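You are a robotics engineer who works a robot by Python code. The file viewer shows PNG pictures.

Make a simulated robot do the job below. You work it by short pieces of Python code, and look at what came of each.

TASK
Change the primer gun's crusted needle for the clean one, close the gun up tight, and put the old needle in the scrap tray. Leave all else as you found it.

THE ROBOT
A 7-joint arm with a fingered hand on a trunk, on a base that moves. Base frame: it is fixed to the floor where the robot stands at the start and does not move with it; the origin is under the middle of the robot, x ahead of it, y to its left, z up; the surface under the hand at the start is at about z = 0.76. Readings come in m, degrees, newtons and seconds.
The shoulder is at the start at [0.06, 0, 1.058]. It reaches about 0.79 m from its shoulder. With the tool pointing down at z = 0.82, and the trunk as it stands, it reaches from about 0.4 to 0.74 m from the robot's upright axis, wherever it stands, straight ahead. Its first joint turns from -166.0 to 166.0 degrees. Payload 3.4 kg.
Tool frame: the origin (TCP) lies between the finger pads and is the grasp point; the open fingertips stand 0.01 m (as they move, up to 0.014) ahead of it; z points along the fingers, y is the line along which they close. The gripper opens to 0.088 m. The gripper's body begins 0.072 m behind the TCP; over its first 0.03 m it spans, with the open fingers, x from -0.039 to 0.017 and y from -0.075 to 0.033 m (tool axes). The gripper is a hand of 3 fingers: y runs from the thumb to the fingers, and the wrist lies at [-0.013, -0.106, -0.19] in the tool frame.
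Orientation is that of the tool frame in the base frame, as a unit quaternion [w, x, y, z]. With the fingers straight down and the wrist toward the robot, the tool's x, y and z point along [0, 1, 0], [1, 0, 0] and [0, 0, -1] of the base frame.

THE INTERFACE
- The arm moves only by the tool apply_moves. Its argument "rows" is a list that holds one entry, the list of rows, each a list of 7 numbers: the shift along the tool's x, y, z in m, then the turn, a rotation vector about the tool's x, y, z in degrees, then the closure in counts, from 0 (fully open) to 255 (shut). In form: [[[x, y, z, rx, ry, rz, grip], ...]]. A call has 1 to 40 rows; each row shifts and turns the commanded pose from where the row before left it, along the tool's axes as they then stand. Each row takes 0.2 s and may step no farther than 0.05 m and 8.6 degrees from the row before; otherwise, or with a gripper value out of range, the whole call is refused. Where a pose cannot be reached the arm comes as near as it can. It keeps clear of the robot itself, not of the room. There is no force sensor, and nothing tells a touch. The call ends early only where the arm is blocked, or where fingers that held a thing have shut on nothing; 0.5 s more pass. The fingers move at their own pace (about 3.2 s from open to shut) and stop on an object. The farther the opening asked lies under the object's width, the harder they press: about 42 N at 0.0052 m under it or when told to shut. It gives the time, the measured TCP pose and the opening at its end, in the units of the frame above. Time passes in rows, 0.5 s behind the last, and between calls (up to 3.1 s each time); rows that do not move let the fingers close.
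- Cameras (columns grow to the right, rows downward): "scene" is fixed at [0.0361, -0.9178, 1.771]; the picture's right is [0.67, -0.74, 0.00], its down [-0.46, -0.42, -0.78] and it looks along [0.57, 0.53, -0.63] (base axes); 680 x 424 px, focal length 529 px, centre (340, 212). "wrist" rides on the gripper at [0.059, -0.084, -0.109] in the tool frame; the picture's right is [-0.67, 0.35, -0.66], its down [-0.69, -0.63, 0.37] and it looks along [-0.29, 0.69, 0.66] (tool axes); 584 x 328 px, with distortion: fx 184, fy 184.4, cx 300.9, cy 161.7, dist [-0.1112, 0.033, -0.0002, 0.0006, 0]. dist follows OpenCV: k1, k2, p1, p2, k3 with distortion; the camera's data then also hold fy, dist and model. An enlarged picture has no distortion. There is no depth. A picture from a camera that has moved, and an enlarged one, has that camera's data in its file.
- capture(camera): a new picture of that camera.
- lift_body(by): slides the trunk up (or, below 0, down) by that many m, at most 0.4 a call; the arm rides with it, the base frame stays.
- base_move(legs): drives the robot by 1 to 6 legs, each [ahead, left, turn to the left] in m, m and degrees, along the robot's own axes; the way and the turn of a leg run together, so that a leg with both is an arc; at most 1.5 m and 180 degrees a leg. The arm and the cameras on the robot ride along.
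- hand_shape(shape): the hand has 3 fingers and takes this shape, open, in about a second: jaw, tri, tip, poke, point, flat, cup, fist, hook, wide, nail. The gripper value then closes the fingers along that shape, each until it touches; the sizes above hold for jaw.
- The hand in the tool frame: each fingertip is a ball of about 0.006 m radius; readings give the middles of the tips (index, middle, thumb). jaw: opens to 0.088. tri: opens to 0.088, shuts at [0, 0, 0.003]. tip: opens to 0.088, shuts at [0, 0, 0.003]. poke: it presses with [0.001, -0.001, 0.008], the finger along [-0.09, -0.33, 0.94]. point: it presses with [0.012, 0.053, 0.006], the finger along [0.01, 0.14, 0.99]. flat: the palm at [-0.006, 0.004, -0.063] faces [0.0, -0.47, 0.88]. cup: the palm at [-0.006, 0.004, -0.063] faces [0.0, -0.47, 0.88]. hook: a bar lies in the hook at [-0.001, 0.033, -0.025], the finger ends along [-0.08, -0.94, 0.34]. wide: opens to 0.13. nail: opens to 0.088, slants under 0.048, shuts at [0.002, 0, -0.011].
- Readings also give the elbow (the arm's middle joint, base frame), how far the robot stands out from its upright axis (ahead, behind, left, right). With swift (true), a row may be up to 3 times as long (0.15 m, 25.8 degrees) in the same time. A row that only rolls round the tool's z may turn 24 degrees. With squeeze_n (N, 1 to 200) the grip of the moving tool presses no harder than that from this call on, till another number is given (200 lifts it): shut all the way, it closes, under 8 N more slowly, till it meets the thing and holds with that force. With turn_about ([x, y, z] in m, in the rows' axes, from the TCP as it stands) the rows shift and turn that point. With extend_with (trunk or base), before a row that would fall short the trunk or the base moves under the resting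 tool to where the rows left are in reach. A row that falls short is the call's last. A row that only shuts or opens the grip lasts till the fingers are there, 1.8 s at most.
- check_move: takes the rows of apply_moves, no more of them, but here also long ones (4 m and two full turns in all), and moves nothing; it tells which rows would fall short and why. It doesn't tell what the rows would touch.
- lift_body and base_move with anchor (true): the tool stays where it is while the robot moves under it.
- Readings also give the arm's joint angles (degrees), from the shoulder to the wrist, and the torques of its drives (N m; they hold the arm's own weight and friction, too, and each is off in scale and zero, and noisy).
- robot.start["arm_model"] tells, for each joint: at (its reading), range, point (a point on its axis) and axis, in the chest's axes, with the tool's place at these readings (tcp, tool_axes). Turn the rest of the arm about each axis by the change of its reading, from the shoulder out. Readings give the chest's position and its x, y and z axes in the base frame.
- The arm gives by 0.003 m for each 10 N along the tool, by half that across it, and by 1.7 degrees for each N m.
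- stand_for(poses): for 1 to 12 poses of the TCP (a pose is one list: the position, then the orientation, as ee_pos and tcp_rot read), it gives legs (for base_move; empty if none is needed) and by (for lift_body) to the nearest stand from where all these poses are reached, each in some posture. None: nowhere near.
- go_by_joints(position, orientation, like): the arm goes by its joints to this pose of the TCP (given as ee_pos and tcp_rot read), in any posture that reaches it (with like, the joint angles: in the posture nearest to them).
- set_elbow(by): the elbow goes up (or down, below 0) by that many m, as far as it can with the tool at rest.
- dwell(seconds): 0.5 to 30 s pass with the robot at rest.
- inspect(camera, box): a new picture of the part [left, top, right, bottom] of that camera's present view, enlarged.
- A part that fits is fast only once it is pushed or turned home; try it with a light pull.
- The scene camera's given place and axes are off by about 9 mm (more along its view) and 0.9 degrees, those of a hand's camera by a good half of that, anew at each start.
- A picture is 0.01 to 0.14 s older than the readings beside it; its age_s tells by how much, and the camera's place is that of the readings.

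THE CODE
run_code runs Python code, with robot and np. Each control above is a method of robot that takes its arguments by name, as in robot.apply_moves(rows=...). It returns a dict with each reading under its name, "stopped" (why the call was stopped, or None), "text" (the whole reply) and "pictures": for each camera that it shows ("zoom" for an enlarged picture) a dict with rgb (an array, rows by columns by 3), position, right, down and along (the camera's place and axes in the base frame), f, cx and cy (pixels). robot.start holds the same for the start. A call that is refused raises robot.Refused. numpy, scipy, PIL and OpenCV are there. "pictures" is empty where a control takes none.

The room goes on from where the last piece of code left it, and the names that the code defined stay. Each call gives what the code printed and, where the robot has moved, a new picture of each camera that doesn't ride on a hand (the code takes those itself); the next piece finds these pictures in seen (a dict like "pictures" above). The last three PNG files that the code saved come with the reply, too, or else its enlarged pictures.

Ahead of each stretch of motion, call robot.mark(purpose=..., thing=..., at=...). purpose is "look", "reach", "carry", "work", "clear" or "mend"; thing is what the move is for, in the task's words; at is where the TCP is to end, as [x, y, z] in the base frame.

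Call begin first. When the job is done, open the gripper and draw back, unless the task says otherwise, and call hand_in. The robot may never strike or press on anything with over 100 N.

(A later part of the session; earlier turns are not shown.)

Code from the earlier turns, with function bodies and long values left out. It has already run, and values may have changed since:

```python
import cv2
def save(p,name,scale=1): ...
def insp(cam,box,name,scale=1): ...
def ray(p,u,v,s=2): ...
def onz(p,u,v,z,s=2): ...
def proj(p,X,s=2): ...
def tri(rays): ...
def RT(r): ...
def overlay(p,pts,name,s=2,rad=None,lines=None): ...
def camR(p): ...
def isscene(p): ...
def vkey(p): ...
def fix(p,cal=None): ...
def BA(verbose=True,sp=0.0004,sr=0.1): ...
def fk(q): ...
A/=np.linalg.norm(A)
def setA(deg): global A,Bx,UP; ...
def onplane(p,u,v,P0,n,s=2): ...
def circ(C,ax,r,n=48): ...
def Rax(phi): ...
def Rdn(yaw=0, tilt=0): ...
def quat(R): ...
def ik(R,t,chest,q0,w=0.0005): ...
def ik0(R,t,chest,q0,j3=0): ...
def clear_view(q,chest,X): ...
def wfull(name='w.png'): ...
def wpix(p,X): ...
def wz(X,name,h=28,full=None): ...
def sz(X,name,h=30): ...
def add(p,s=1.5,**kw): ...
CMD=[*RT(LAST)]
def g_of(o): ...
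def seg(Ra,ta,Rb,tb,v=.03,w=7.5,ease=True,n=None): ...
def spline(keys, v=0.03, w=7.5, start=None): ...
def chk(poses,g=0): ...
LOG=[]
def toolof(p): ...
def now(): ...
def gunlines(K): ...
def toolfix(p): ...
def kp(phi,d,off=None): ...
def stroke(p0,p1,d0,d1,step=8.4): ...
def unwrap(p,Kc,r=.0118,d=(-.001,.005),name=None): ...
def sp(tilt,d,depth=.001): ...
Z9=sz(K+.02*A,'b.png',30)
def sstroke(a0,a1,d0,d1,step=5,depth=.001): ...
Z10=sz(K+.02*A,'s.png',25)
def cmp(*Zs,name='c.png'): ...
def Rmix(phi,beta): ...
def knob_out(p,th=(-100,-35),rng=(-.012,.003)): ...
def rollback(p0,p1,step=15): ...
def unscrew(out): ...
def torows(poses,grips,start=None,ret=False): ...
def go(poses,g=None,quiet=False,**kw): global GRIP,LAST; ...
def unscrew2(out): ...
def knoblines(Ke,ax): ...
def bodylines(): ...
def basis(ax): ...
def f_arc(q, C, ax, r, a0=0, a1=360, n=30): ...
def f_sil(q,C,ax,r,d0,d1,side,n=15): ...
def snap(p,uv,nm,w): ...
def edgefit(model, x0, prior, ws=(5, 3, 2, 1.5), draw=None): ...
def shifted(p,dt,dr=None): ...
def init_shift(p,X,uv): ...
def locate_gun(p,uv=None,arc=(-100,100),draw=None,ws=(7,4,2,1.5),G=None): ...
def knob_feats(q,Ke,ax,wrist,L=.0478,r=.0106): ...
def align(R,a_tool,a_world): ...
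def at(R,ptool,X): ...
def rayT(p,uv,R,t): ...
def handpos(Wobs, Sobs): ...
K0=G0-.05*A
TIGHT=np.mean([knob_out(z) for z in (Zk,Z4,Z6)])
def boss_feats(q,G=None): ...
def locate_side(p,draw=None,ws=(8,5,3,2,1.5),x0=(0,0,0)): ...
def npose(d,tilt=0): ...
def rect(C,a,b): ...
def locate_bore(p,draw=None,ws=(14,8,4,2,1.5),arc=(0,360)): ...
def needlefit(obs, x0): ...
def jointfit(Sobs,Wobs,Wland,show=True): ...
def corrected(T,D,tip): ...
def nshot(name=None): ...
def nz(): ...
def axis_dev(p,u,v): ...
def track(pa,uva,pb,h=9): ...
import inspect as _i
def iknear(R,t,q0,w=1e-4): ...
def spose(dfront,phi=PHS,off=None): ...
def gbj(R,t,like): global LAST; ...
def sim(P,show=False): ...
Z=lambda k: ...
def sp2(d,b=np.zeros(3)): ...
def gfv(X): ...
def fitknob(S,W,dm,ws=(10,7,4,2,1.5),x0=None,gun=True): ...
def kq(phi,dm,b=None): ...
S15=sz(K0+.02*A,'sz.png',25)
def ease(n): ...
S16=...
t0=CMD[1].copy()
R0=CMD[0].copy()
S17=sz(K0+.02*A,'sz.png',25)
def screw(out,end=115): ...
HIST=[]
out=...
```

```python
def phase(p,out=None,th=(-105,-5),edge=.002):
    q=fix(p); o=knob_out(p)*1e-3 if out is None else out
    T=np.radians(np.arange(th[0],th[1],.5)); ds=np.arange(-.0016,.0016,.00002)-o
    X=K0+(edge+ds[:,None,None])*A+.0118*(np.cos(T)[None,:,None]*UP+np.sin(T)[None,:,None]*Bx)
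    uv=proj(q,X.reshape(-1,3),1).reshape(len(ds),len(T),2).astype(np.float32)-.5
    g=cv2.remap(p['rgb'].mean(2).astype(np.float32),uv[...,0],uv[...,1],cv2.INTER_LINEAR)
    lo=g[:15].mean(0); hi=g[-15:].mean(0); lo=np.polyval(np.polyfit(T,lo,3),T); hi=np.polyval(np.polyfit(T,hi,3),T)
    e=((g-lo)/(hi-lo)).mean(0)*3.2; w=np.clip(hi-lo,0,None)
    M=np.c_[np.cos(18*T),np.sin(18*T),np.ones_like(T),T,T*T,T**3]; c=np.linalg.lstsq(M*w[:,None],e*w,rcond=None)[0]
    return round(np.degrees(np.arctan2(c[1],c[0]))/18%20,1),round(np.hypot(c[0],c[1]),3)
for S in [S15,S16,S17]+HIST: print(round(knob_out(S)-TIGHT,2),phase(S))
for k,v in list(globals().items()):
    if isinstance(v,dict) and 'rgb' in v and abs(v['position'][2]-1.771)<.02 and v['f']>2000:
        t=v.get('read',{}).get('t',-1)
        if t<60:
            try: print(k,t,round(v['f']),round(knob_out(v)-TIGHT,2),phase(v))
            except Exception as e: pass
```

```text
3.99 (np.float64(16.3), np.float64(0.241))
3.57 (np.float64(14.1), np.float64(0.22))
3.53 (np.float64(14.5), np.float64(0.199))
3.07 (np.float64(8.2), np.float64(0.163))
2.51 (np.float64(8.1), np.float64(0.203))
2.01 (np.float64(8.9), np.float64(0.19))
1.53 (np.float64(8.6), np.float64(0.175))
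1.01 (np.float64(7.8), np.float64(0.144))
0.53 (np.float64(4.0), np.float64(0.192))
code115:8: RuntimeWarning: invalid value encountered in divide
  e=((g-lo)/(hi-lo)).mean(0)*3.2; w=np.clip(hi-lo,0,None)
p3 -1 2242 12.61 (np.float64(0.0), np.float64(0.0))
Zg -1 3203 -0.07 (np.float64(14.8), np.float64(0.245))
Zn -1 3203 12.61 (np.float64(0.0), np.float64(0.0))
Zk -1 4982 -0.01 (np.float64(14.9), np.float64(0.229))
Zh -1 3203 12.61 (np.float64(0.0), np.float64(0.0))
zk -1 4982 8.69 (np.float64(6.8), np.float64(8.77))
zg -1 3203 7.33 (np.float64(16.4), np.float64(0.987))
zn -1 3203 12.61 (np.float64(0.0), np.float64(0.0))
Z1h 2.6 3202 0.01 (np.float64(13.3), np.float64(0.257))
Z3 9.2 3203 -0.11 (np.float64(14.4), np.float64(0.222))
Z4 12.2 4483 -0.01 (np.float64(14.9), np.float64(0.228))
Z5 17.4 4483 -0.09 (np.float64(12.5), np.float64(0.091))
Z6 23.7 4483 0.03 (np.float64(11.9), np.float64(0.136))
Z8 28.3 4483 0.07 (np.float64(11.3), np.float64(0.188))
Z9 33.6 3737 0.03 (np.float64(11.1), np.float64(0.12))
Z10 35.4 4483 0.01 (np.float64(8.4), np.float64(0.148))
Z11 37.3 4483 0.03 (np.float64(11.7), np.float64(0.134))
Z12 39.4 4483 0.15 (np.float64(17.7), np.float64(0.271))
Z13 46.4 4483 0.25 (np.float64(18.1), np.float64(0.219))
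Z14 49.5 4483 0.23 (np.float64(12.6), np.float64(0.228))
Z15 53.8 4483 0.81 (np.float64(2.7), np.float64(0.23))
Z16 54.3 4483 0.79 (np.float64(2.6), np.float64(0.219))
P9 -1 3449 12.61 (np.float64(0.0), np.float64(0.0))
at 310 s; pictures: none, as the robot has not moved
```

```python
o=screw(out,end=95); print(phase(HIST[-1]))
```

```text
t 320.5 stopped None pos [ 0.6453 -0.2649  0.9608] err mm [0.6 0.  0.8] deg [-0.2   0.11 -0.08] open 0.017
  q [21.1, 44.5, 27.9, 64.1, 34.8, 76.8, 88.4] tq [-0.83, -12.83, 2.91, -5.74, 0.93, 0.24, -0.03] tips [[0.0048, 0.0141, 0.0029], [-0.0096, 0.0146, 0.0028], [0.0004, -0.0152, 0.0011]] chest z 0.948
out 0.13 [0.319, -0.4687, 1.1138]
(np.float64(4.1), np.float64(0.186))
at 321 s; pictures: scene, sz.png
```

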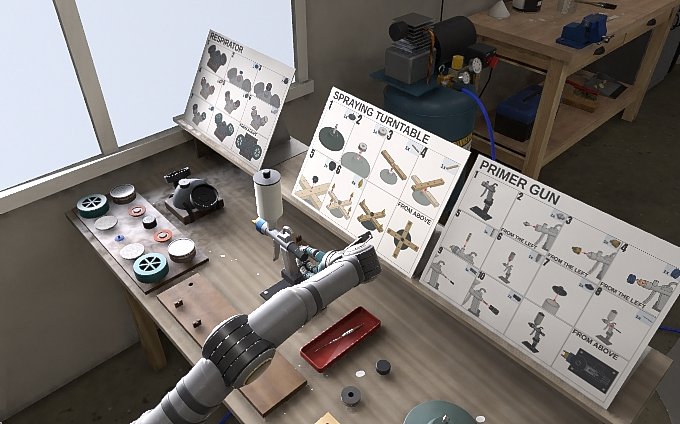

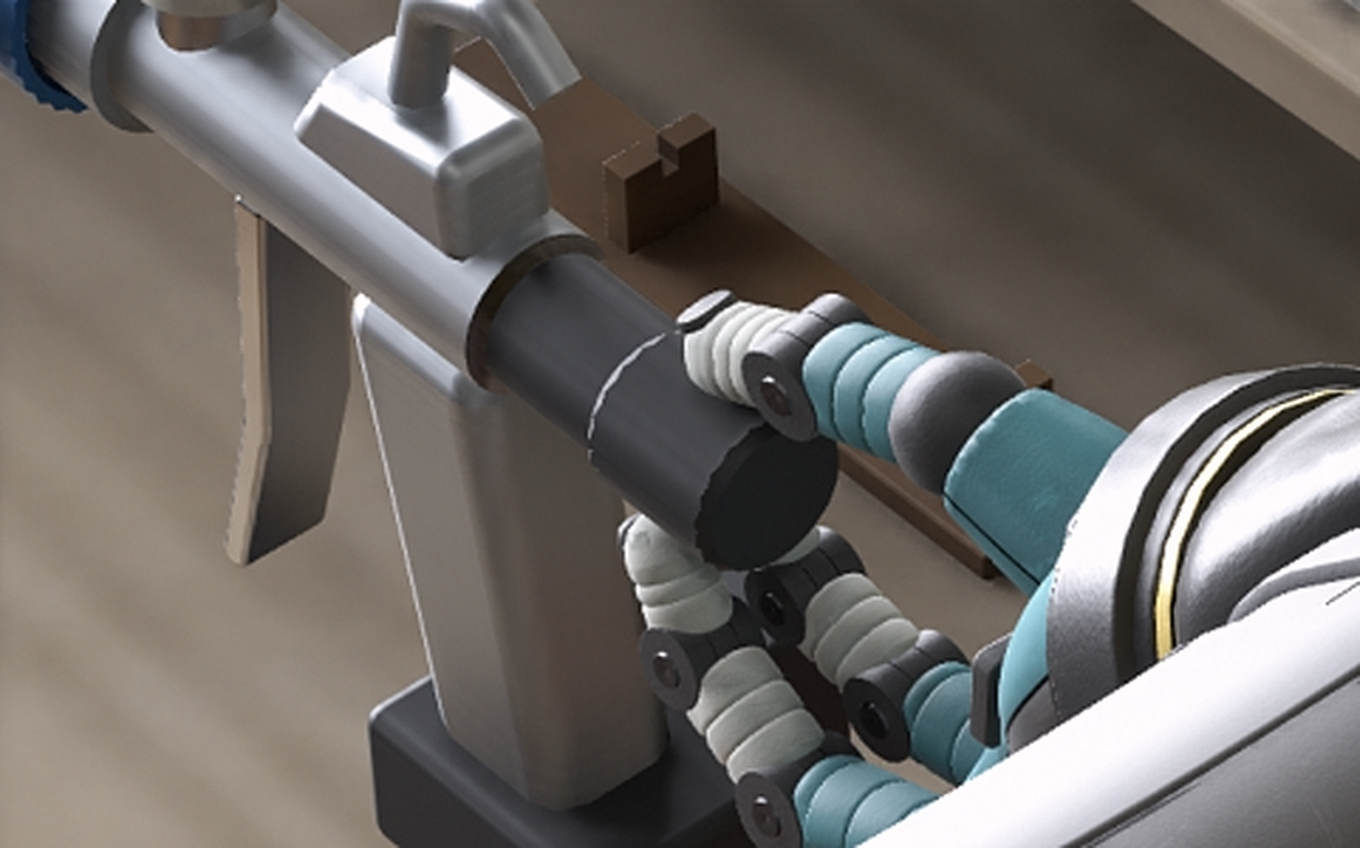

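```python
d=(CMD[1]-K0)@A
r=go(stroke(95,115,d,d+.0001),255)
S=sz(K0+.02*A,'sz.png',25); HIST.append(S); print(knob_out(S)-TIGHT,phase(S))
S=sz(K0+.01*A,'sz2.png',18); print(knob_out(S)-TIGHT,phase(S))
for l in LOG:
    if 28<l[2]['t']<47: print(l[2]['t'],l[2]['joint angles'],l[2]['joint torques'],l[2]['fingertips'],gfv(l[1]-K0),len(l[3]))
```

```text
t 321.8 stopped None pos [ 0.6459 -0.2649  0.9611] err mm [ 1.4 -0.1  1.8] deg [-0.04 -0.16  0.06] open 0.0171
  q [15.4, 56.2, 25.6, 44.0, 34.6, 94.7, 108.8] tq [-1.56, -14.41, 3.29, -5.31, 1.23, 0.59, -0.01] tips [[0.0048, 0.0141, 0.0029], [-0.0096, 0.0146, 0.0028], [-0.0006, -0.015, 0.0013]] chest z 0.948
0.08666666666666656 (np.float64(17.4), np.float64(0.213))
0.08666666666666656 (np.float64(17.3), np.float64(0.239))
Traceback (most recent call last):
  File "code117", line 6, in <module>
    if 28<l[2]['t']<47: print(l[2]['t'],l[2]['joint angles'],l[2]['joint torques'],l[2]['fingertips'],gfv(l[1]-K0),len(l[3]))
                                                                                                                       ~^^^
IndexError: tuple index out of range
at 322 s; pictures: scene, sz.png, sz2.png
```

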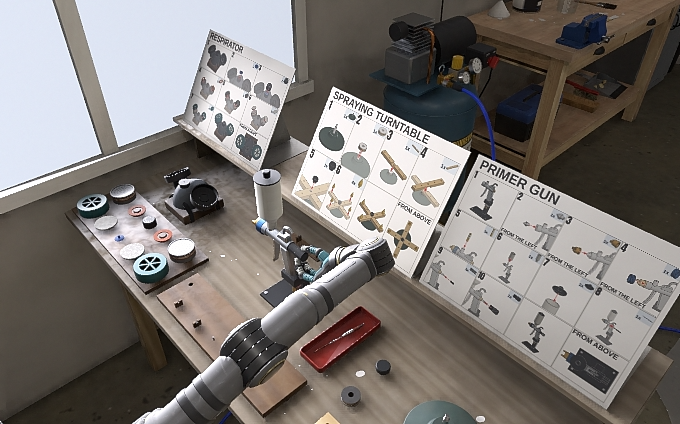

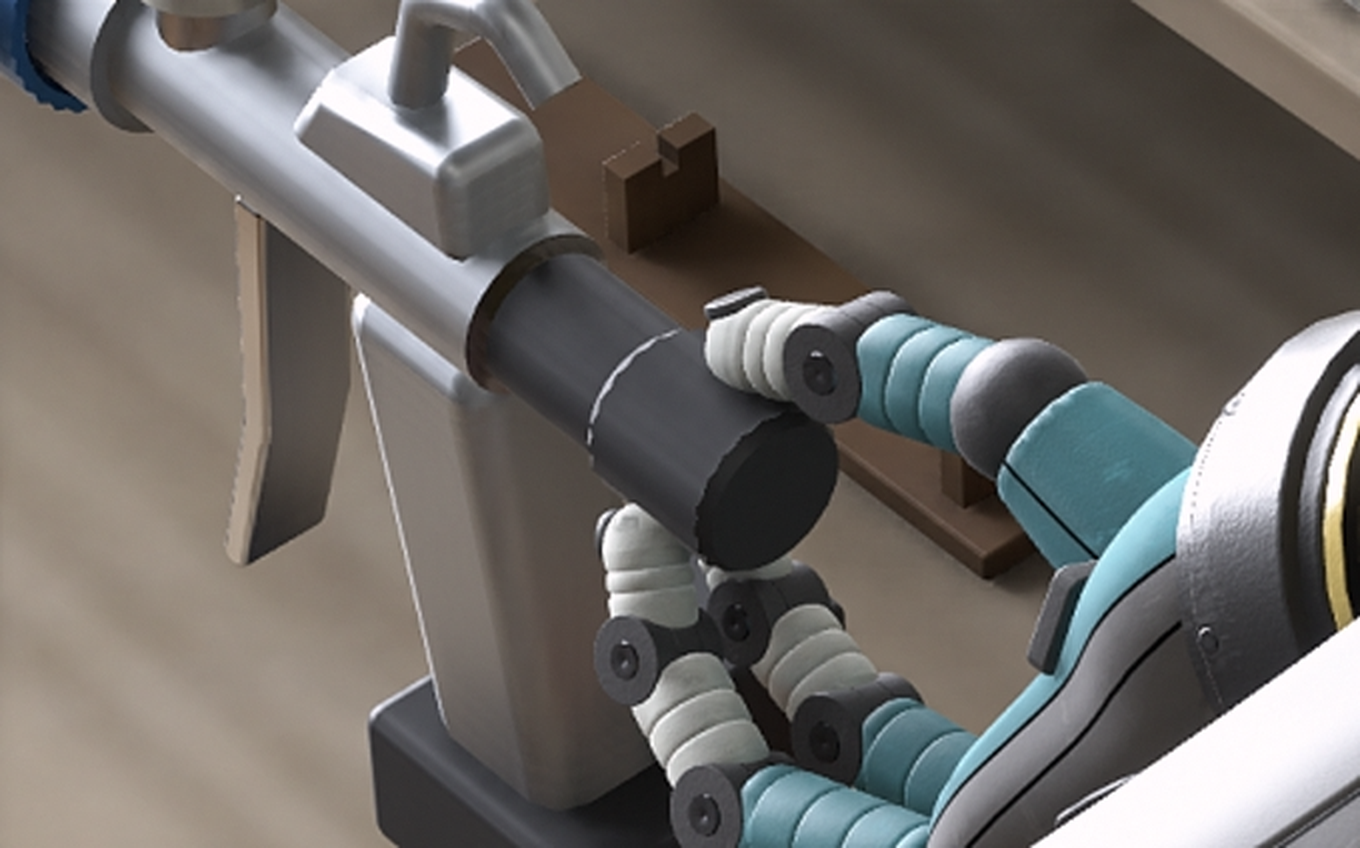

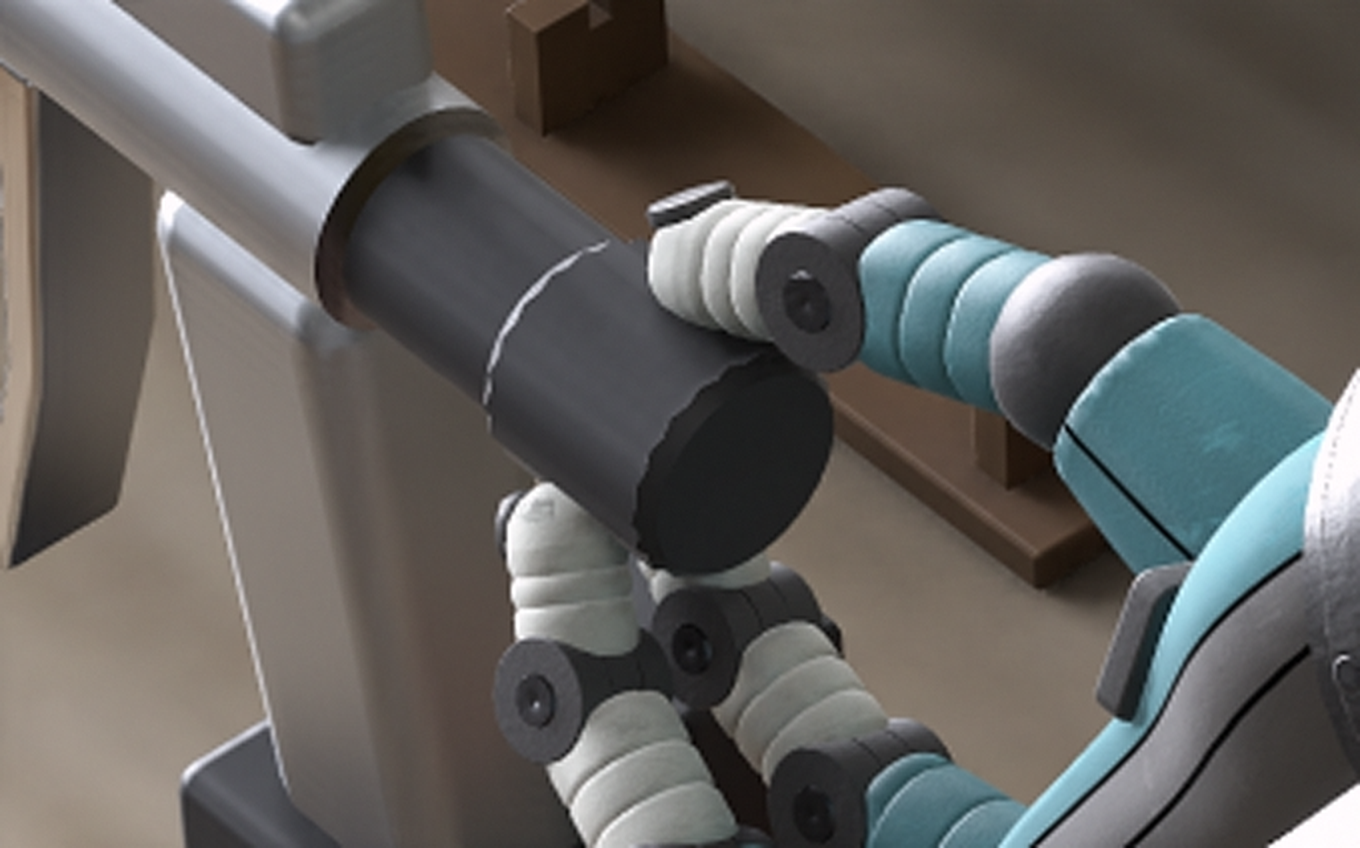

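```python
for l in LOG:
    if 28<l[2]['t']<47: print(l[2]['t'],l[2]['joint angles'],l[2]['joint torques'],l[2]['fingertips'],gfv(l[1]-K0))
def trans(T0,mids):
    C=lambda d:K0+d*A
    keys=[(Rmix(105,4),C(-.012))]+[(Rmix(*m_),C(-.022)) for m_ in mids]+[(Rmix(-T0+4,88),sp(T0,-.016,.002)[1]),sp(T0,.0135,.002)]
    return spline(keys,v=.012,w=8.3)
for mids in ([(60,30),(0,60)],[(70,45),(20,80)],[(80,45),(40,85)]):
    P=trans(50,mids); o=sim(P); print(len(P),np.round(o[-1],2),o[:,5].min().round(),np.abs(np.diff(o[:,:7],axis=0)).max().round(),o[:,9].min())
    c=chk(P,g_of(.04))
```

```text
28.3 [28.5, 37.0, 34.7, 79.9, 38.3, 59.1, 67.9] [1.12, -11.12, 1.75, -7.42, 0.79, -1.06, 0.0] [[0.0036, 0.0153, 0.0024], [-0.012, 0.0099, 0.0017], [0.008, -0.0128, 0.0006]] [-0.21 13.99  0.37]
33.6 [-3.5, 23.2, 20.7, 78.9, -31.2, 48.3, 40.3] [-0.43, -10.69, 1.0, -5.41, -0.23, -0.35, 0.05] [[0.0049, 0.0261, 0.0027], [-0.0098, 0.0261, 0.0038], [0.0001, -0.0274, 0.0025]] [-0.21 13.99  1.37]
35.4 [-3.4, 23.3, 20.8, 79.0, -31.0, 48.3, 40.1] [-0.02, -13.77, 1.41, -8.65, -0.48, -1.34, 0.1] [[0.0048, 0.0142, 0.0032], [-0.008, 0.0138, 0.004], [0.0001, -0.0139, 0.002]] [-0.21 13.99  1.37]
37.3 [-20.1, 11.0, 4.1, 109.0, -98.6, 26.9, 111.3] [-1.15, -12.48, 0.7, -8.23, -0.64, 0.65, 0.15] [[0.0054, 0.0123, 0.0034], [-0.0089, 0.0137, 0.0035], [-0.0003, -0.0145, 0.0023]] [-0.71 13.99  1.24]
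39.4 [-21.8, 19.7, 5.0, 121.0, -145.4, 64.4, 157.6] [-1.92, -10.83, 2.02, -4.41, -0.72, 1.43, 0.17] [[0.0054, 0.0123, 0.0034], [-0.0089, 0.0137, 0.0035], [-0.0002, -0.0148, 0.0027]] [-1.94 13.69  1.37]
46.4 [14.5, 55.6, 23.1, 44.6, 36.8, 95.0, 108.1] [-0.48, -13.25, 1.91, -5.1, 0.47, 0.26, 0.0] [[0.0051, 0.0251, 0.0031], [-0.008, 0.0254, 0.0034], [0.0004, -0.0258, 0.001]] [ 0.69 10.99 -0.05]
27 [-38.69  14.07 -12.88 119.9   43.65 -47.54 -27.43   0.2   -0.36   1.19] -48.0 54.0 1.0698584211825815
every row is in reach
fingertips at the last pose, as now bent (base frame): [[0.653, -0.259, 0.97], [0.653, -0.273, 0.971], [0.633, -0.263, 0.949]]
28 [-36.21  74.23 -41.49   2.   -23.94  95.73  55.1    0.34  -0.28   0.99] 93.0 20.0 0.9932820948766045
would fall short: row 6, 7, 8, 9, 10, 11, 12, 13, 14, 15, 16 (row 6: the arm is stretched; short by 0.003 m and 8.0 degrees; another posture of the arm reaches the last pose; with extend_with the robot looks for a place from which the rows are in reach)
fingertips at the last pose, as now bent (base frame): [[0.653, -0.259, 0.97], [0.652, -0.273, 0.971], [0.633, -0.263, 0.949]]
29 [-36.21  74.22 -40.99   2.   -24.43  95.73  55.11   0.34  -0.28   0.99] 93.0 17.0 0.9931230309186281
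would fall short: row 5, 6, 7, 8, 9, 10, 11, 12, 13, 14, 15, 16, 18, 28, 29 (row 5: the arm is stretched; short by 0.002 m and 6.0 degrees; another posture of the arm reaches the last pose; with extend_with the robot looks for a place from which the rows are in reach)
fingertips at the last pose, as now bent (base frame): [[0.653, -0.259, 0.97], [0.652, -0.273, 0.971], [0.633, -0.263, 0.949]]
at 322 s; pictures: scene
```

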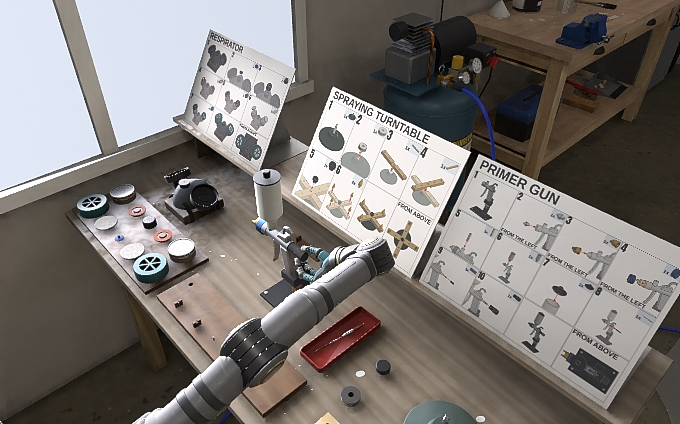

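```python
for mids in ([(60,25),(10,72)],[(55,30),(5,82)],[(60,25),(20,60),(-8,86)],[(50,35),(0,78)]):
    P=trans(50,mids); o=sim(P); print(mids,len(P),np.round(o[-1],2),o[:,5].min().round(),o[:,3].min().round(),np.abs(np.diff(o[:,:7],axis=0)).max().round(),o[:,9].min())
    c=chk(P,g_of(.04))
```

```text
[(60, 25), (10, 72)] 27 [  -8.39   14.51   19.67  119.9  -137.24   51.94  146.43    0.21   -0.39    1.19] 13.0 46.0 43.0 1.0699096611644257
every row is in reach
fingertips at the last pose, as now bent (base frame): [[0.653, -0.259, 0.97], [0.653, -0.273, 0.971], [0.633, -0.263, 0.949]]
[(55, 30), (5, 82)] 27 [  -9.26   14.44   18.74  119.9  -137.21   51.8   146.62    0.21   -0.39    1.19] 17.0 46.0 41.0 1.069944163811219
every row is in reach
fingertips at the last pose, as now bent (base frame): [[0.653, -0.259, 0.97], [0.652, -0.273, 0.971], [0.633, -0.263, 0.949]]
[(60, 25), (20, 60), (-8, 86)] 27 [  -8.46   14.51   19.6   119.9  -137.24   51.93  146.45    0.21   -0.39    1.19] 19.0 46.0 39.0 1.0699523884958255
every row is in reach
fingertips at the last pose, as now bent (base frame): [[0.653, -0.259, 0.97], [0.652, -0.273, 0.971], [0.633, -0.263, 0.949]]
[(50, 35), (0, 78)] 27 [  -8.51   14.5    19.54  119.9  -137.24   51.92  146.46    0.21   -0.39    1.19] 14.0 45.0 42.0 1.0698876186851882
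every row is in reach
fingertips at the last pose, as now bent (base frame): [[0.653, -0.258, 0.97], [0.652, -0.273, 0.971], [0.633, -0.263, 0.949]]
at 322 s; pictures: scene
```

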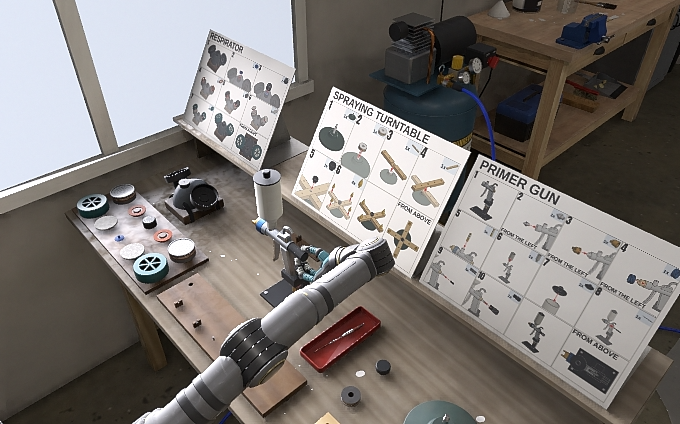

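```python
C=lambda d:K0+d*A
keys=[(Rmix(105,4),C(-.012)),(Rmix(60,25),C(-.024)),(Rmix(20,62),C(-.024)),(Rmix(-6,88),C(-.024))]
P=[tuple(CMD)]+spline(keys+[(Rmix(-46,90),sp(50,-.02,.002)[1]),sp(50,.0135,.002)],v=.012,w=7.5)
o=sim(P); print(len(P),np.round(o[-1],2),o[:,5].min().round(),np.abs(np.diff(o[:,:7],axis=0)).max().round())
c=chk(P,g_of(.04))
if 'every row is in reach' in c['text']:
    robot.mark(purpose='reach',thing='rear knob of the primer gun',at=[float(v) for v in P[-1][1]])
    r=go(P,g_of(.04)); print(r['elbow'])
    Rn,tn=now(); print('axis in tool',Rn.T@(C(.0135)-tn))
    S=sz(K0+.02*A,'sz.png',25); HIST.append(S); print(knob_out(S)-TIGHT,phase(S))
    W18=wz(K0+.02*A,'wz.png',40)
```

```text
31 [  -9.99   14.38   17.95  119.9  -137.18   51.69  146.77    0.21   -0.39    1.19] 21.0 32.0
every row is in reach
fingertips at the last pose, as now bent (base frame): [[0.653, -0.259, 0.97], [0.653, -0.273, 0.971], [0.633, -0.263, 0.949]]
t 329.9 stopped None pos [ 0.6418 -0.2617  0.961 ] err mm [ 0.4  0.9 -0.5] deg [-0.09  0.1  -0.09] open 0.0392
  q [-21.0, 13.9, 5.6, 119.8, -137.0, 49.9, 149.3] tq [-0.11, -8.69, 0.4, -4.84, -0.25, 0.62, 0.04] tips [[0.0046, 0.0267, 0.004], [-0.0097, 0.0257, 0.0037], [-0.0003, -0.0274, 0.0023]] chest z 0.948
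[0.2082, -0.3738, 1.1945]
settled [ 0.6409 -0.2622  0.9616] err mm [-0.51  0.43  0.07] deg [-0.01 -0.03  0.05]
axis in tool [-0.0004  0.0003  0.0024]
0.10666666666666658 (np.float64(17.1), np.float64(0.204))
at 330 s; pictures: scene, sz.png, wz.png
```

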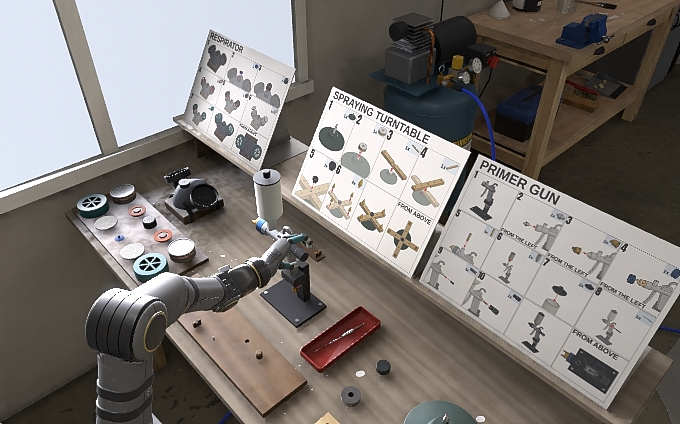

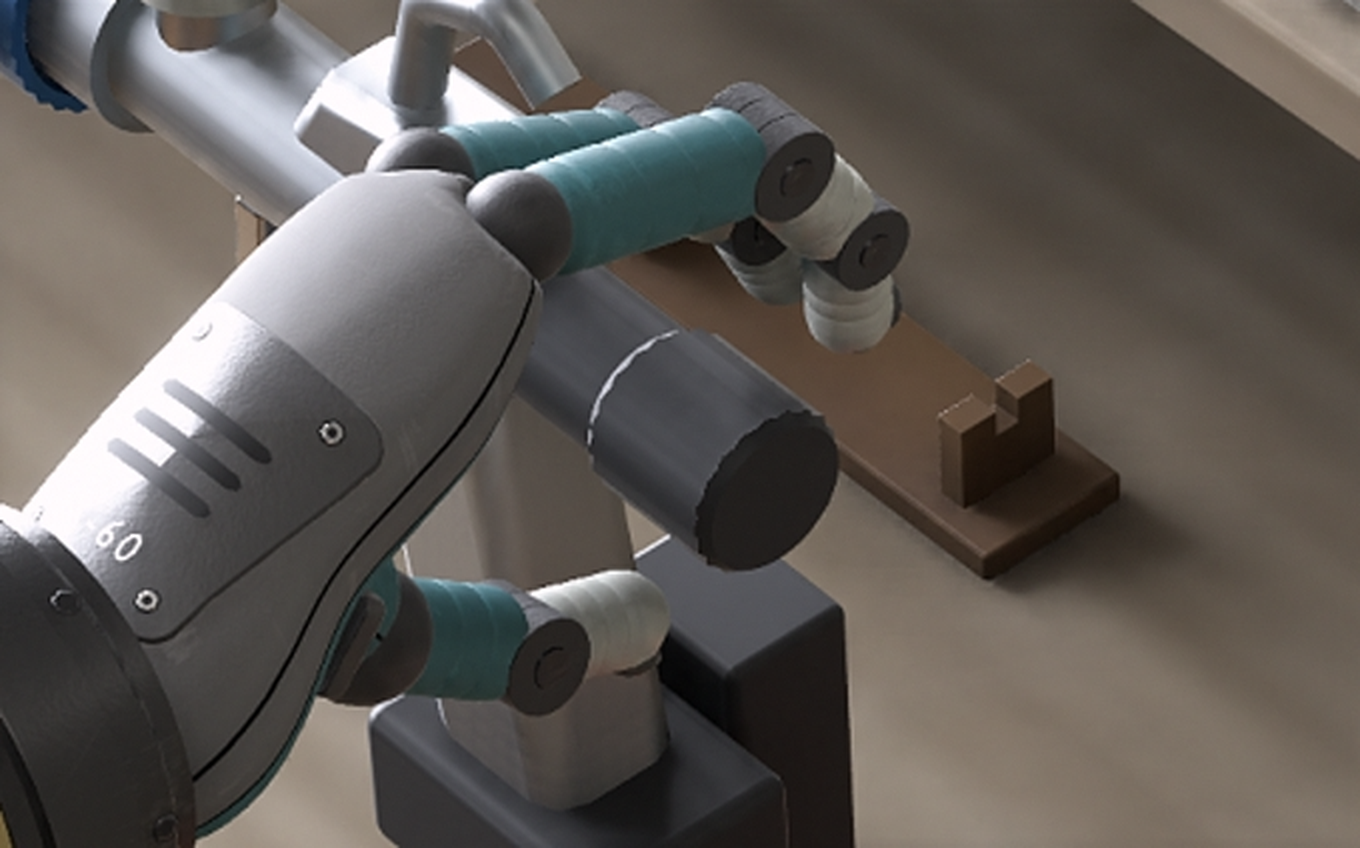

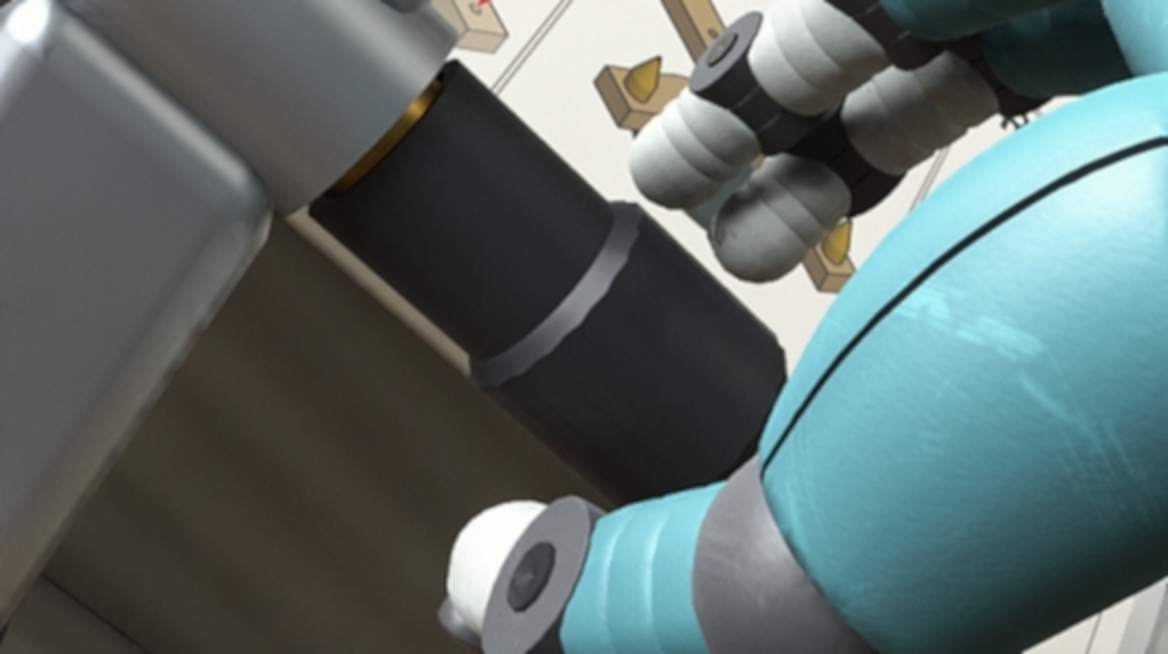

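```python
def look():
    S=sz(K0+.01*A,'sz.png',18); HIST.append(S); print('out',round(knob_out(S)-TIGHT,2),'phase',phase(S),phase(S,th=(-85,-5)))
    return wz(K0+.02*A,'wz.png',40)
robot.mark(purpose='work',thing='rear knob of the primer gun',at=[float(v) for v in sp(0,.0135,.002)[1]])
r=go([tuple(CMD)]*2+sstroke(50,28,.0135,.0135,depth=.002),255,squeeze_n=42)
W19=look()
```

```text
t 333.1 stopped None pos [ 0.6426 -0.2636  0.9627] err mm [ 0.7 -0.9  0.7] deg [ 0.13 -0.44 -0.27] open 0.0118
  q [-19.6, 10.6, 4.4, 108.0, -92.7, 26.5, 105.5] tq [-1.23, -7.91, 1.23, -4.68, -0.09, -0.17, -0.02] tips [[0.0046, 0.0131, 0.0029], [-0.0049, 0.0126, 0.0033], [0.0013, -0.0156, 0.0017]] chest z 0.948
out 0.05 phase (np.float64(8.4), np.float64(0.156)) (np.float64(8.0), np.float64(0.142))
at 333 s; pictures: scene, sz.png, wz.png
```

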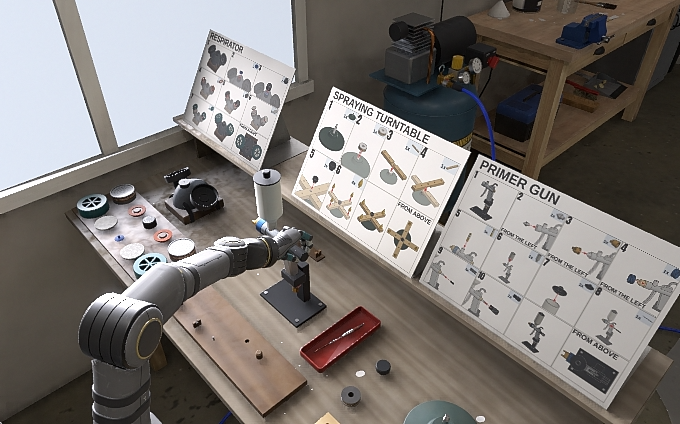

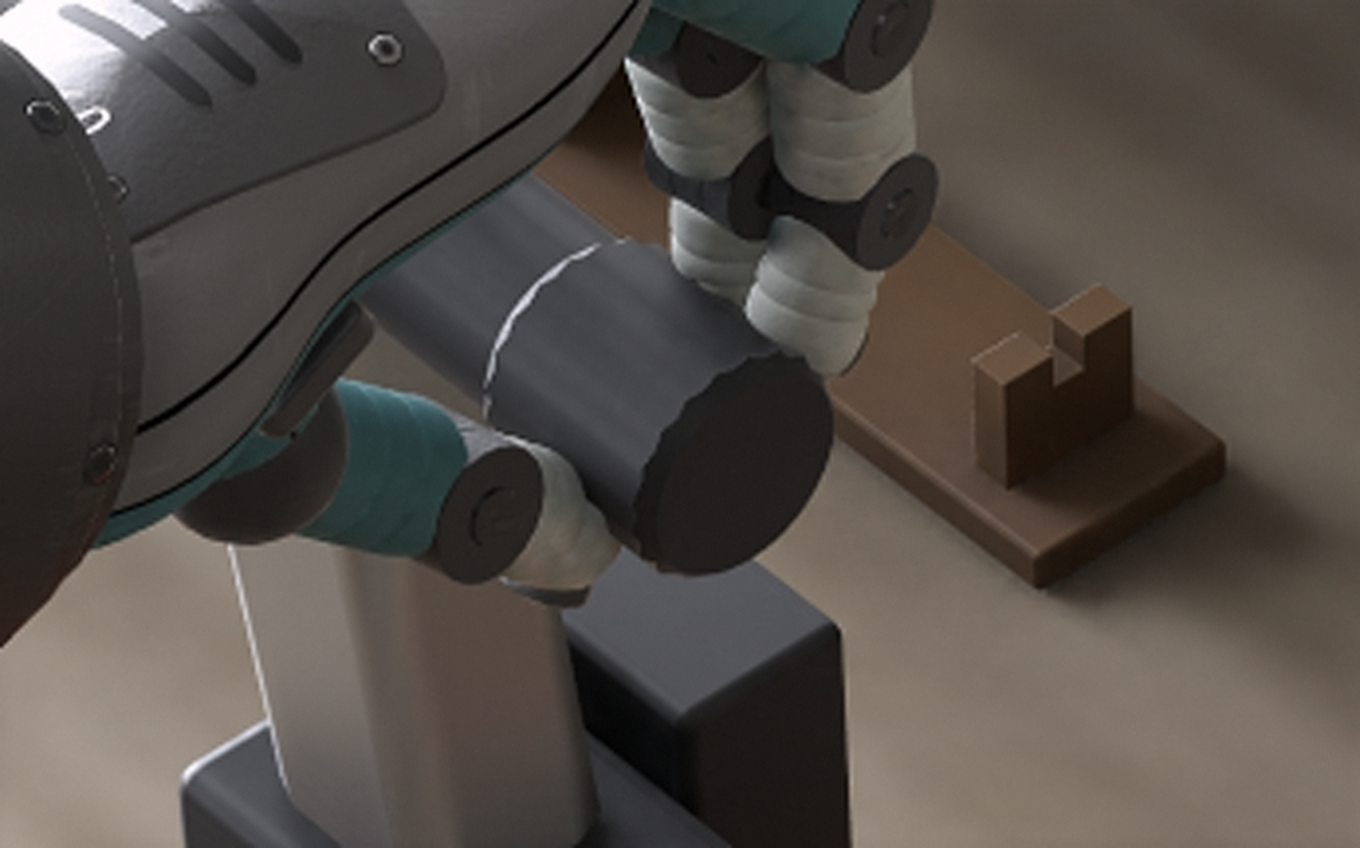

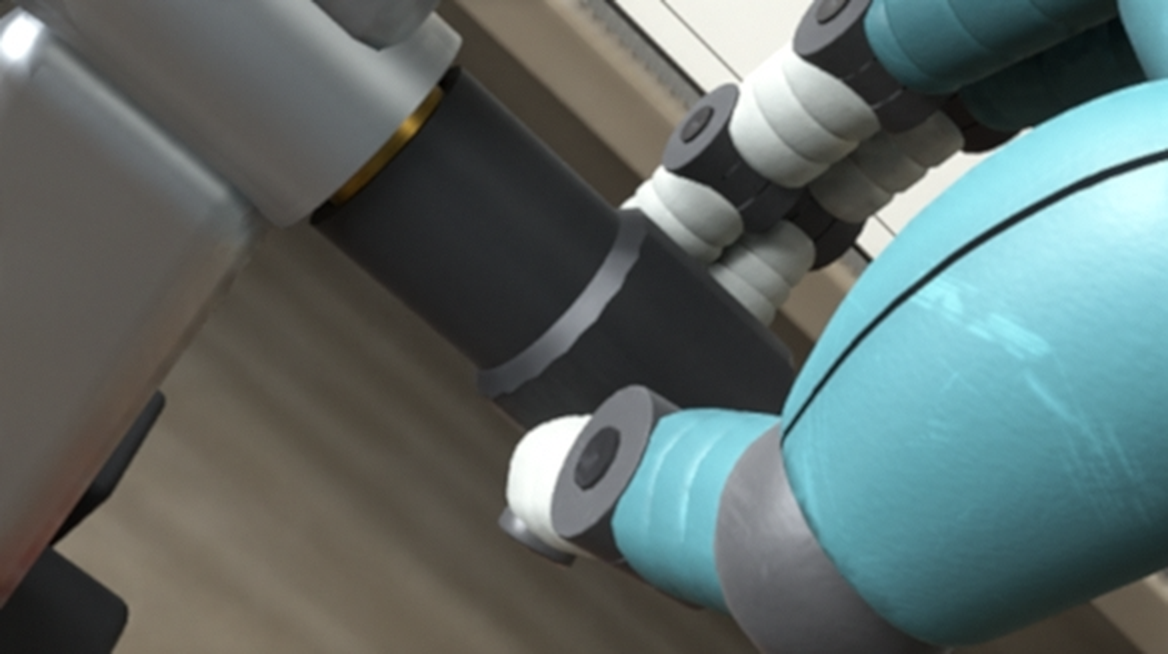

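```python
r=go(sstroke(28,12,.0135,.0135,depth=.002),255)
W20=look()
```

```text
t 334.6 stopped None pos [ 0.6444 -0.2634  0.9629] err mm [ 2.  -0.7  0.7] deg [-0.12 -0.59  0.21] open 0.0119
  q [-10.2, 15.4, 12.4, 93.2, -44.8, 32.8, 55.6] tq [-1.16, -8.13, 2.08, -4.19, 0.43, 0.2, -0.05] tips [[0.0051, 0.012, 0.0025], [-0.005, 0.012, 0.0024], [0.0025, -0.017, 0.003]] chest z 0.948
out 0.09 phase (np.float64(13.8), np.float64(0.213)) (np.float64(14.0), np.float64(0.191))
at 335 s; pictures: scene, sz.png, wz.png
```

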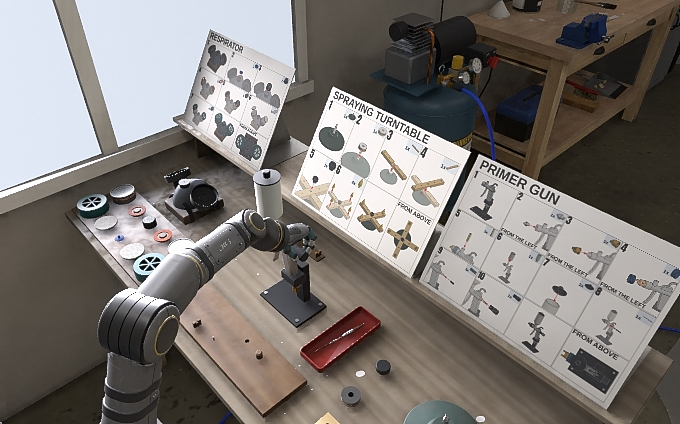

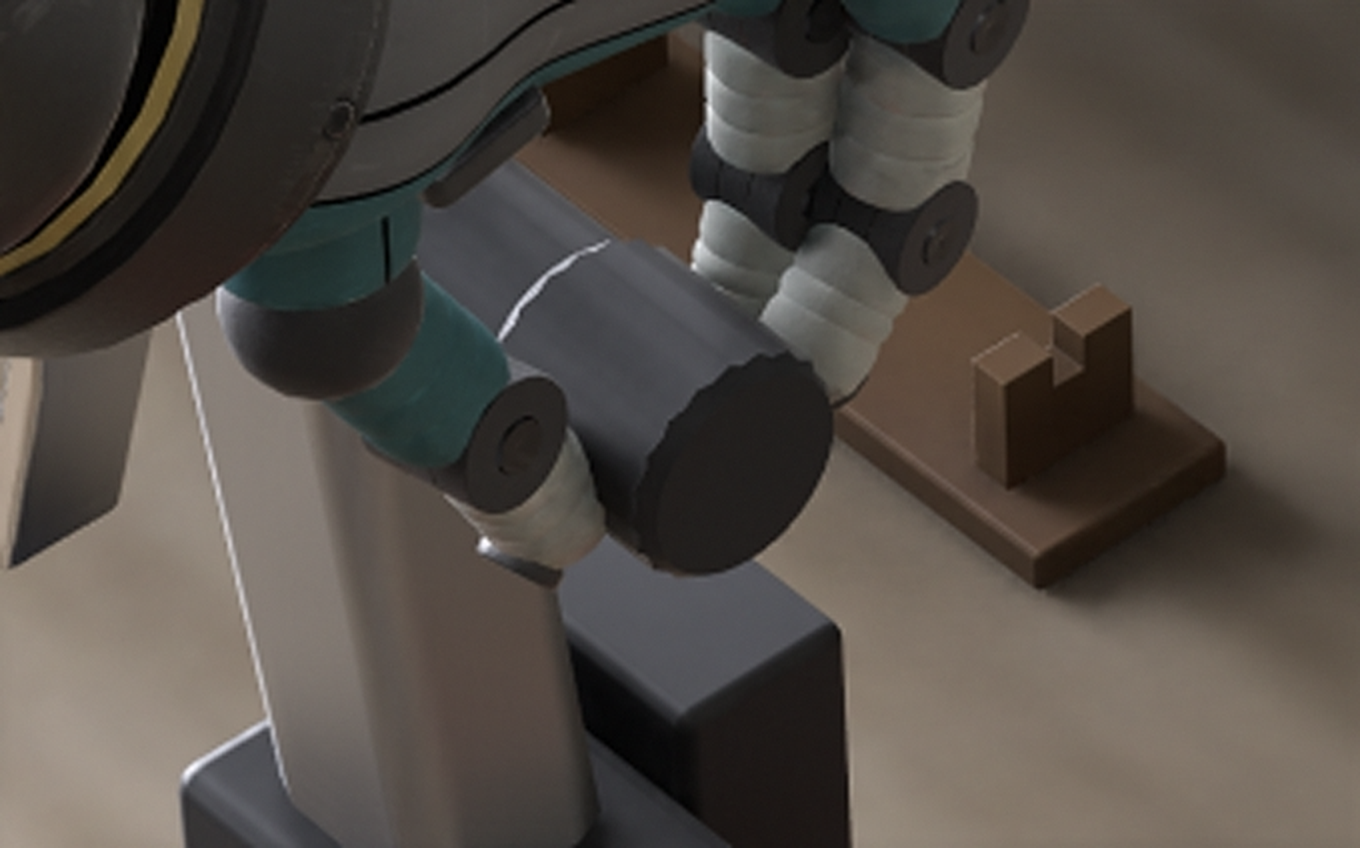

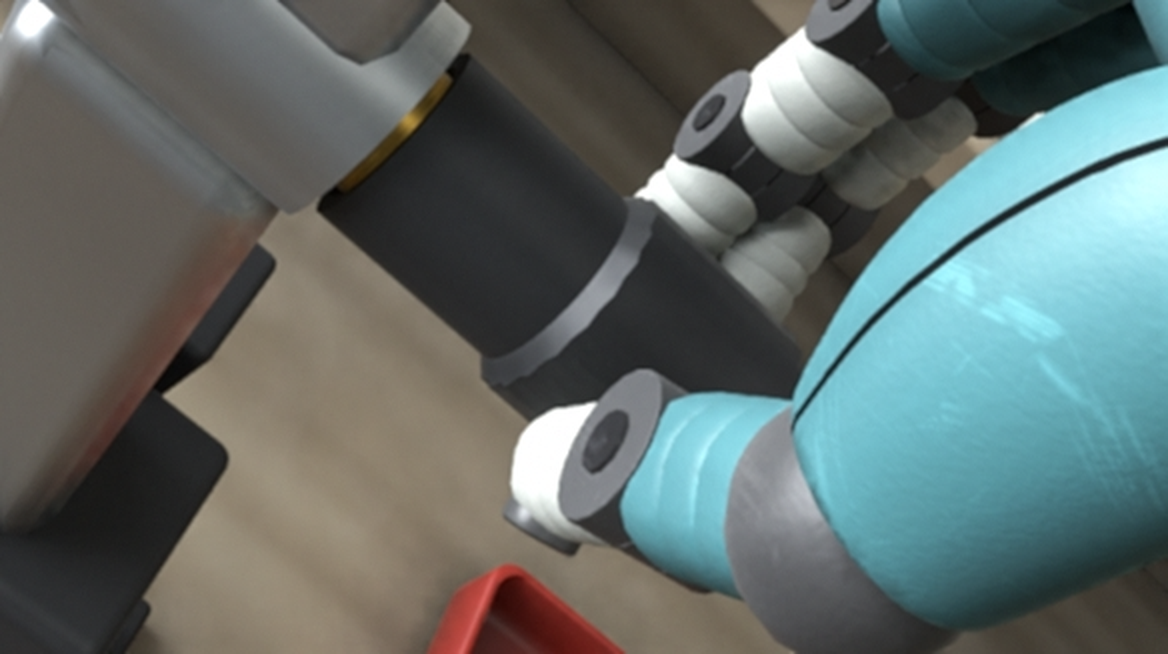

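```python
r=go(sstroke(12,0,.0135,.0135,step=4,depth=.002),255)
W21=look()
```

```text
t 336.1 stopped None pos [ 0.6431 -0.2635  0.9686] err mm [ 0.3 -0.7  6.3] deg [ 0.06 -0.41  0.08] open 0.0108
  q [-5.4, 22.5, 17.9, 78.4, -29.3, 48.2, 38.3] tq [-0.94, -5.55, 1.79, -1.32, 0.56, 0.93, -0.06] tips [[0.0065, 0.0138, 0.0035], [-0.009, 0.0131, 0.0031], [0.0003, -0.0149, 0.0021]] chest z 0.9481
out 0.19 phase (np.float64(12.1), np.float64(0.265)) (np.float64(12.0), np.float64(0.334))
at 336 s; pictures: scene, sz.png, wz.png
```

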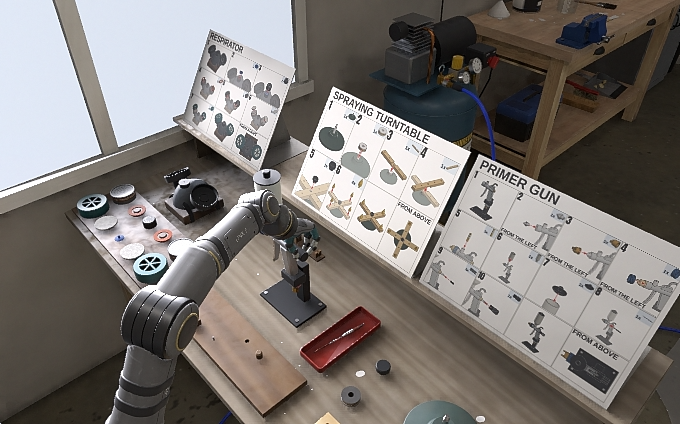

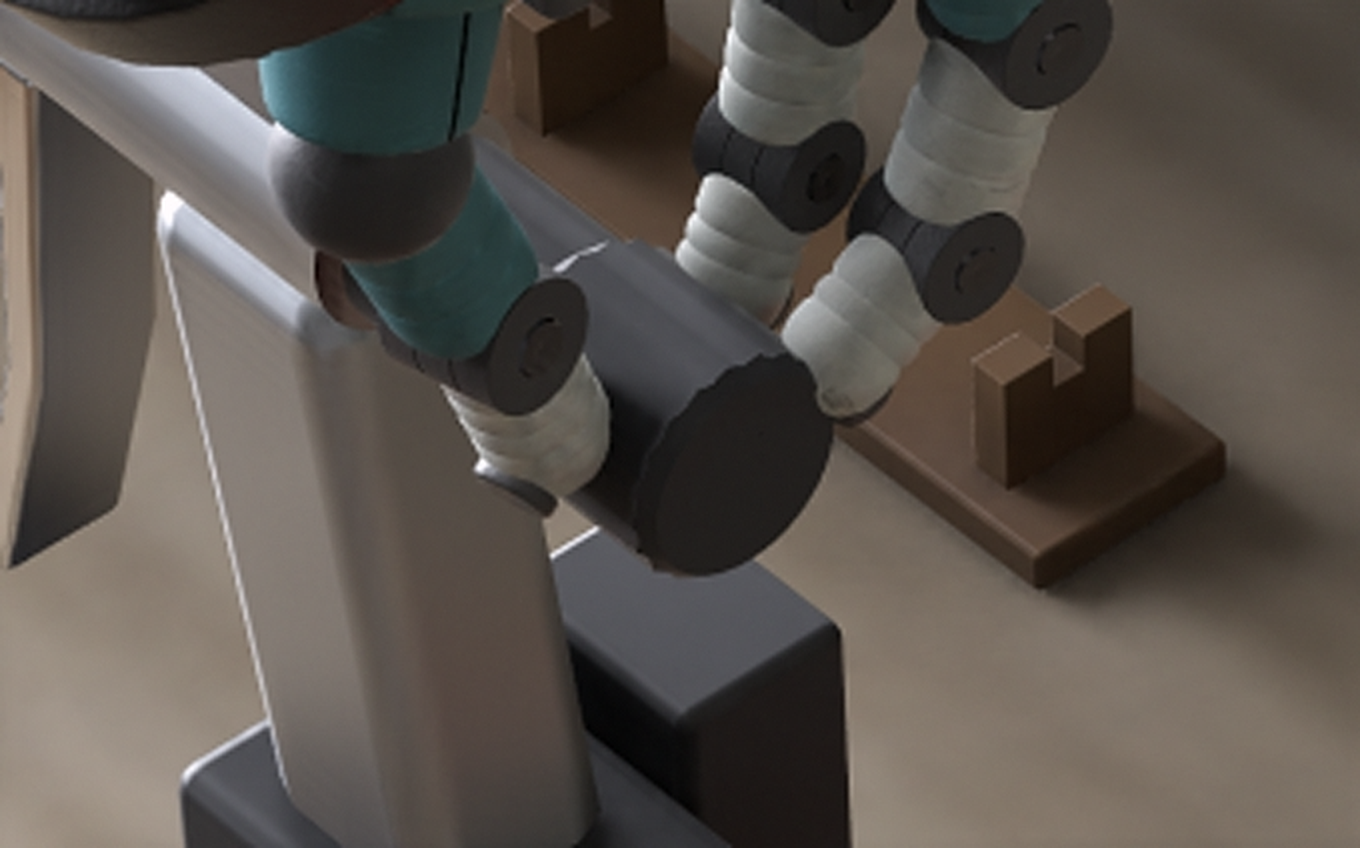

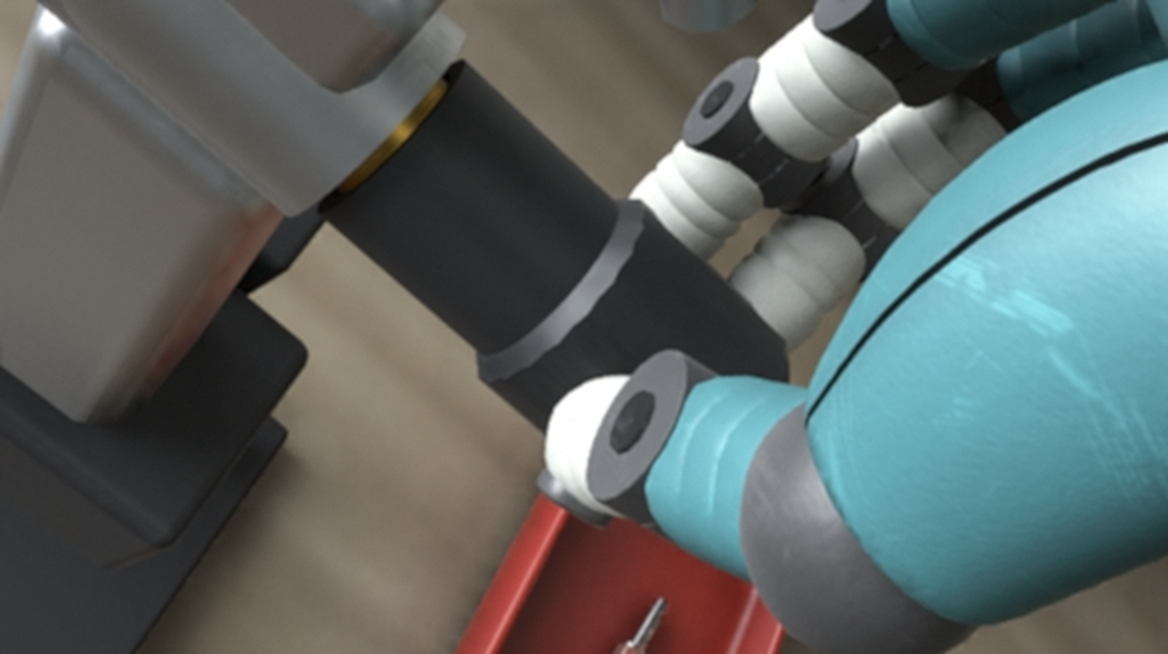

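```python
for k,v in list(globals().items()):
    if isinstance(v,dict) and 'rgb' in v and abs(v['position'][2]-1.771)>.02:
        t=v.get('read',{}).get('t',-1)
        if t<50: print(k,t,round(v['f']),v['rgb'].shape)
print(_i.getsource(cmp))
def wphase(p,edge=.0235,show=None):
    R,t,x=None,None,None
    return
save(Z10,'a.png',2); save(Z9,'b.png',2)
```

```text
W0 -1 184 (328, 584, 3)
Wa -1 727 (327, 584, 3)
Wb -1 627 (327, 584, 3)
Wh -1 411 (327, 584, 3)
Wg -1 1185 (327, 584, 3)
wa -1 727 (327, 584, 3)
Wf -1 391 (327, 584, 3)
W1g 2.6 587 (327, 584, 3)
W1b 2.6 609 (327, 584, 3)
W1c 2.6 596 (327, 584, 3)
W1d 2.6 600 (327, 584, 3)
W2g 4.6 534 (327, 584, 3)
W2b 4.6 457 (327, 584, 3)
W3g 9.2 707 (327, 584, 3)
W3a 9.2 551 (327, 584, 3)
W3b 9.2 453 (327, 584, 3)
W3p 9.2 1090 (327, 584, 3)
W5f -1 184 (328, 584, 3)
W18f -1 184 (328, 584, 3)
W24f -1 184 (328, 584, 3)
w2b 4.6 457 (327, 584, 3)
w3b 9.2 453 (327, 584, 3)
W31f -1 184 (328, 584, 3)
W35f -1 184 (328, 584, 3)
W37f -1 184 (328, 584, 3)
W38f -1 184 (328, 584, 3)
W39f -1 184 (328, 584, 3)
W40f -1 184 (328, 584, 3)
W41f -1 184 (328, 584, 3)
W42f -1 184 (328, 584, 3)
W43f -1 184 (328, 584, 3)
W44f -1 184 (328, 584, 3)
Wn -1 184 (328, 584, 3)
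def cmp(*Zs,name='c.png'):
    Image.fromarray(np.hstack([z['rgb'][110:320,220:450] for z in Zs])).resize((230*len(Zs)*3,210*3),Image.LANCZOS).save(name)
at 336 s; pictures: a.png, b.png
```

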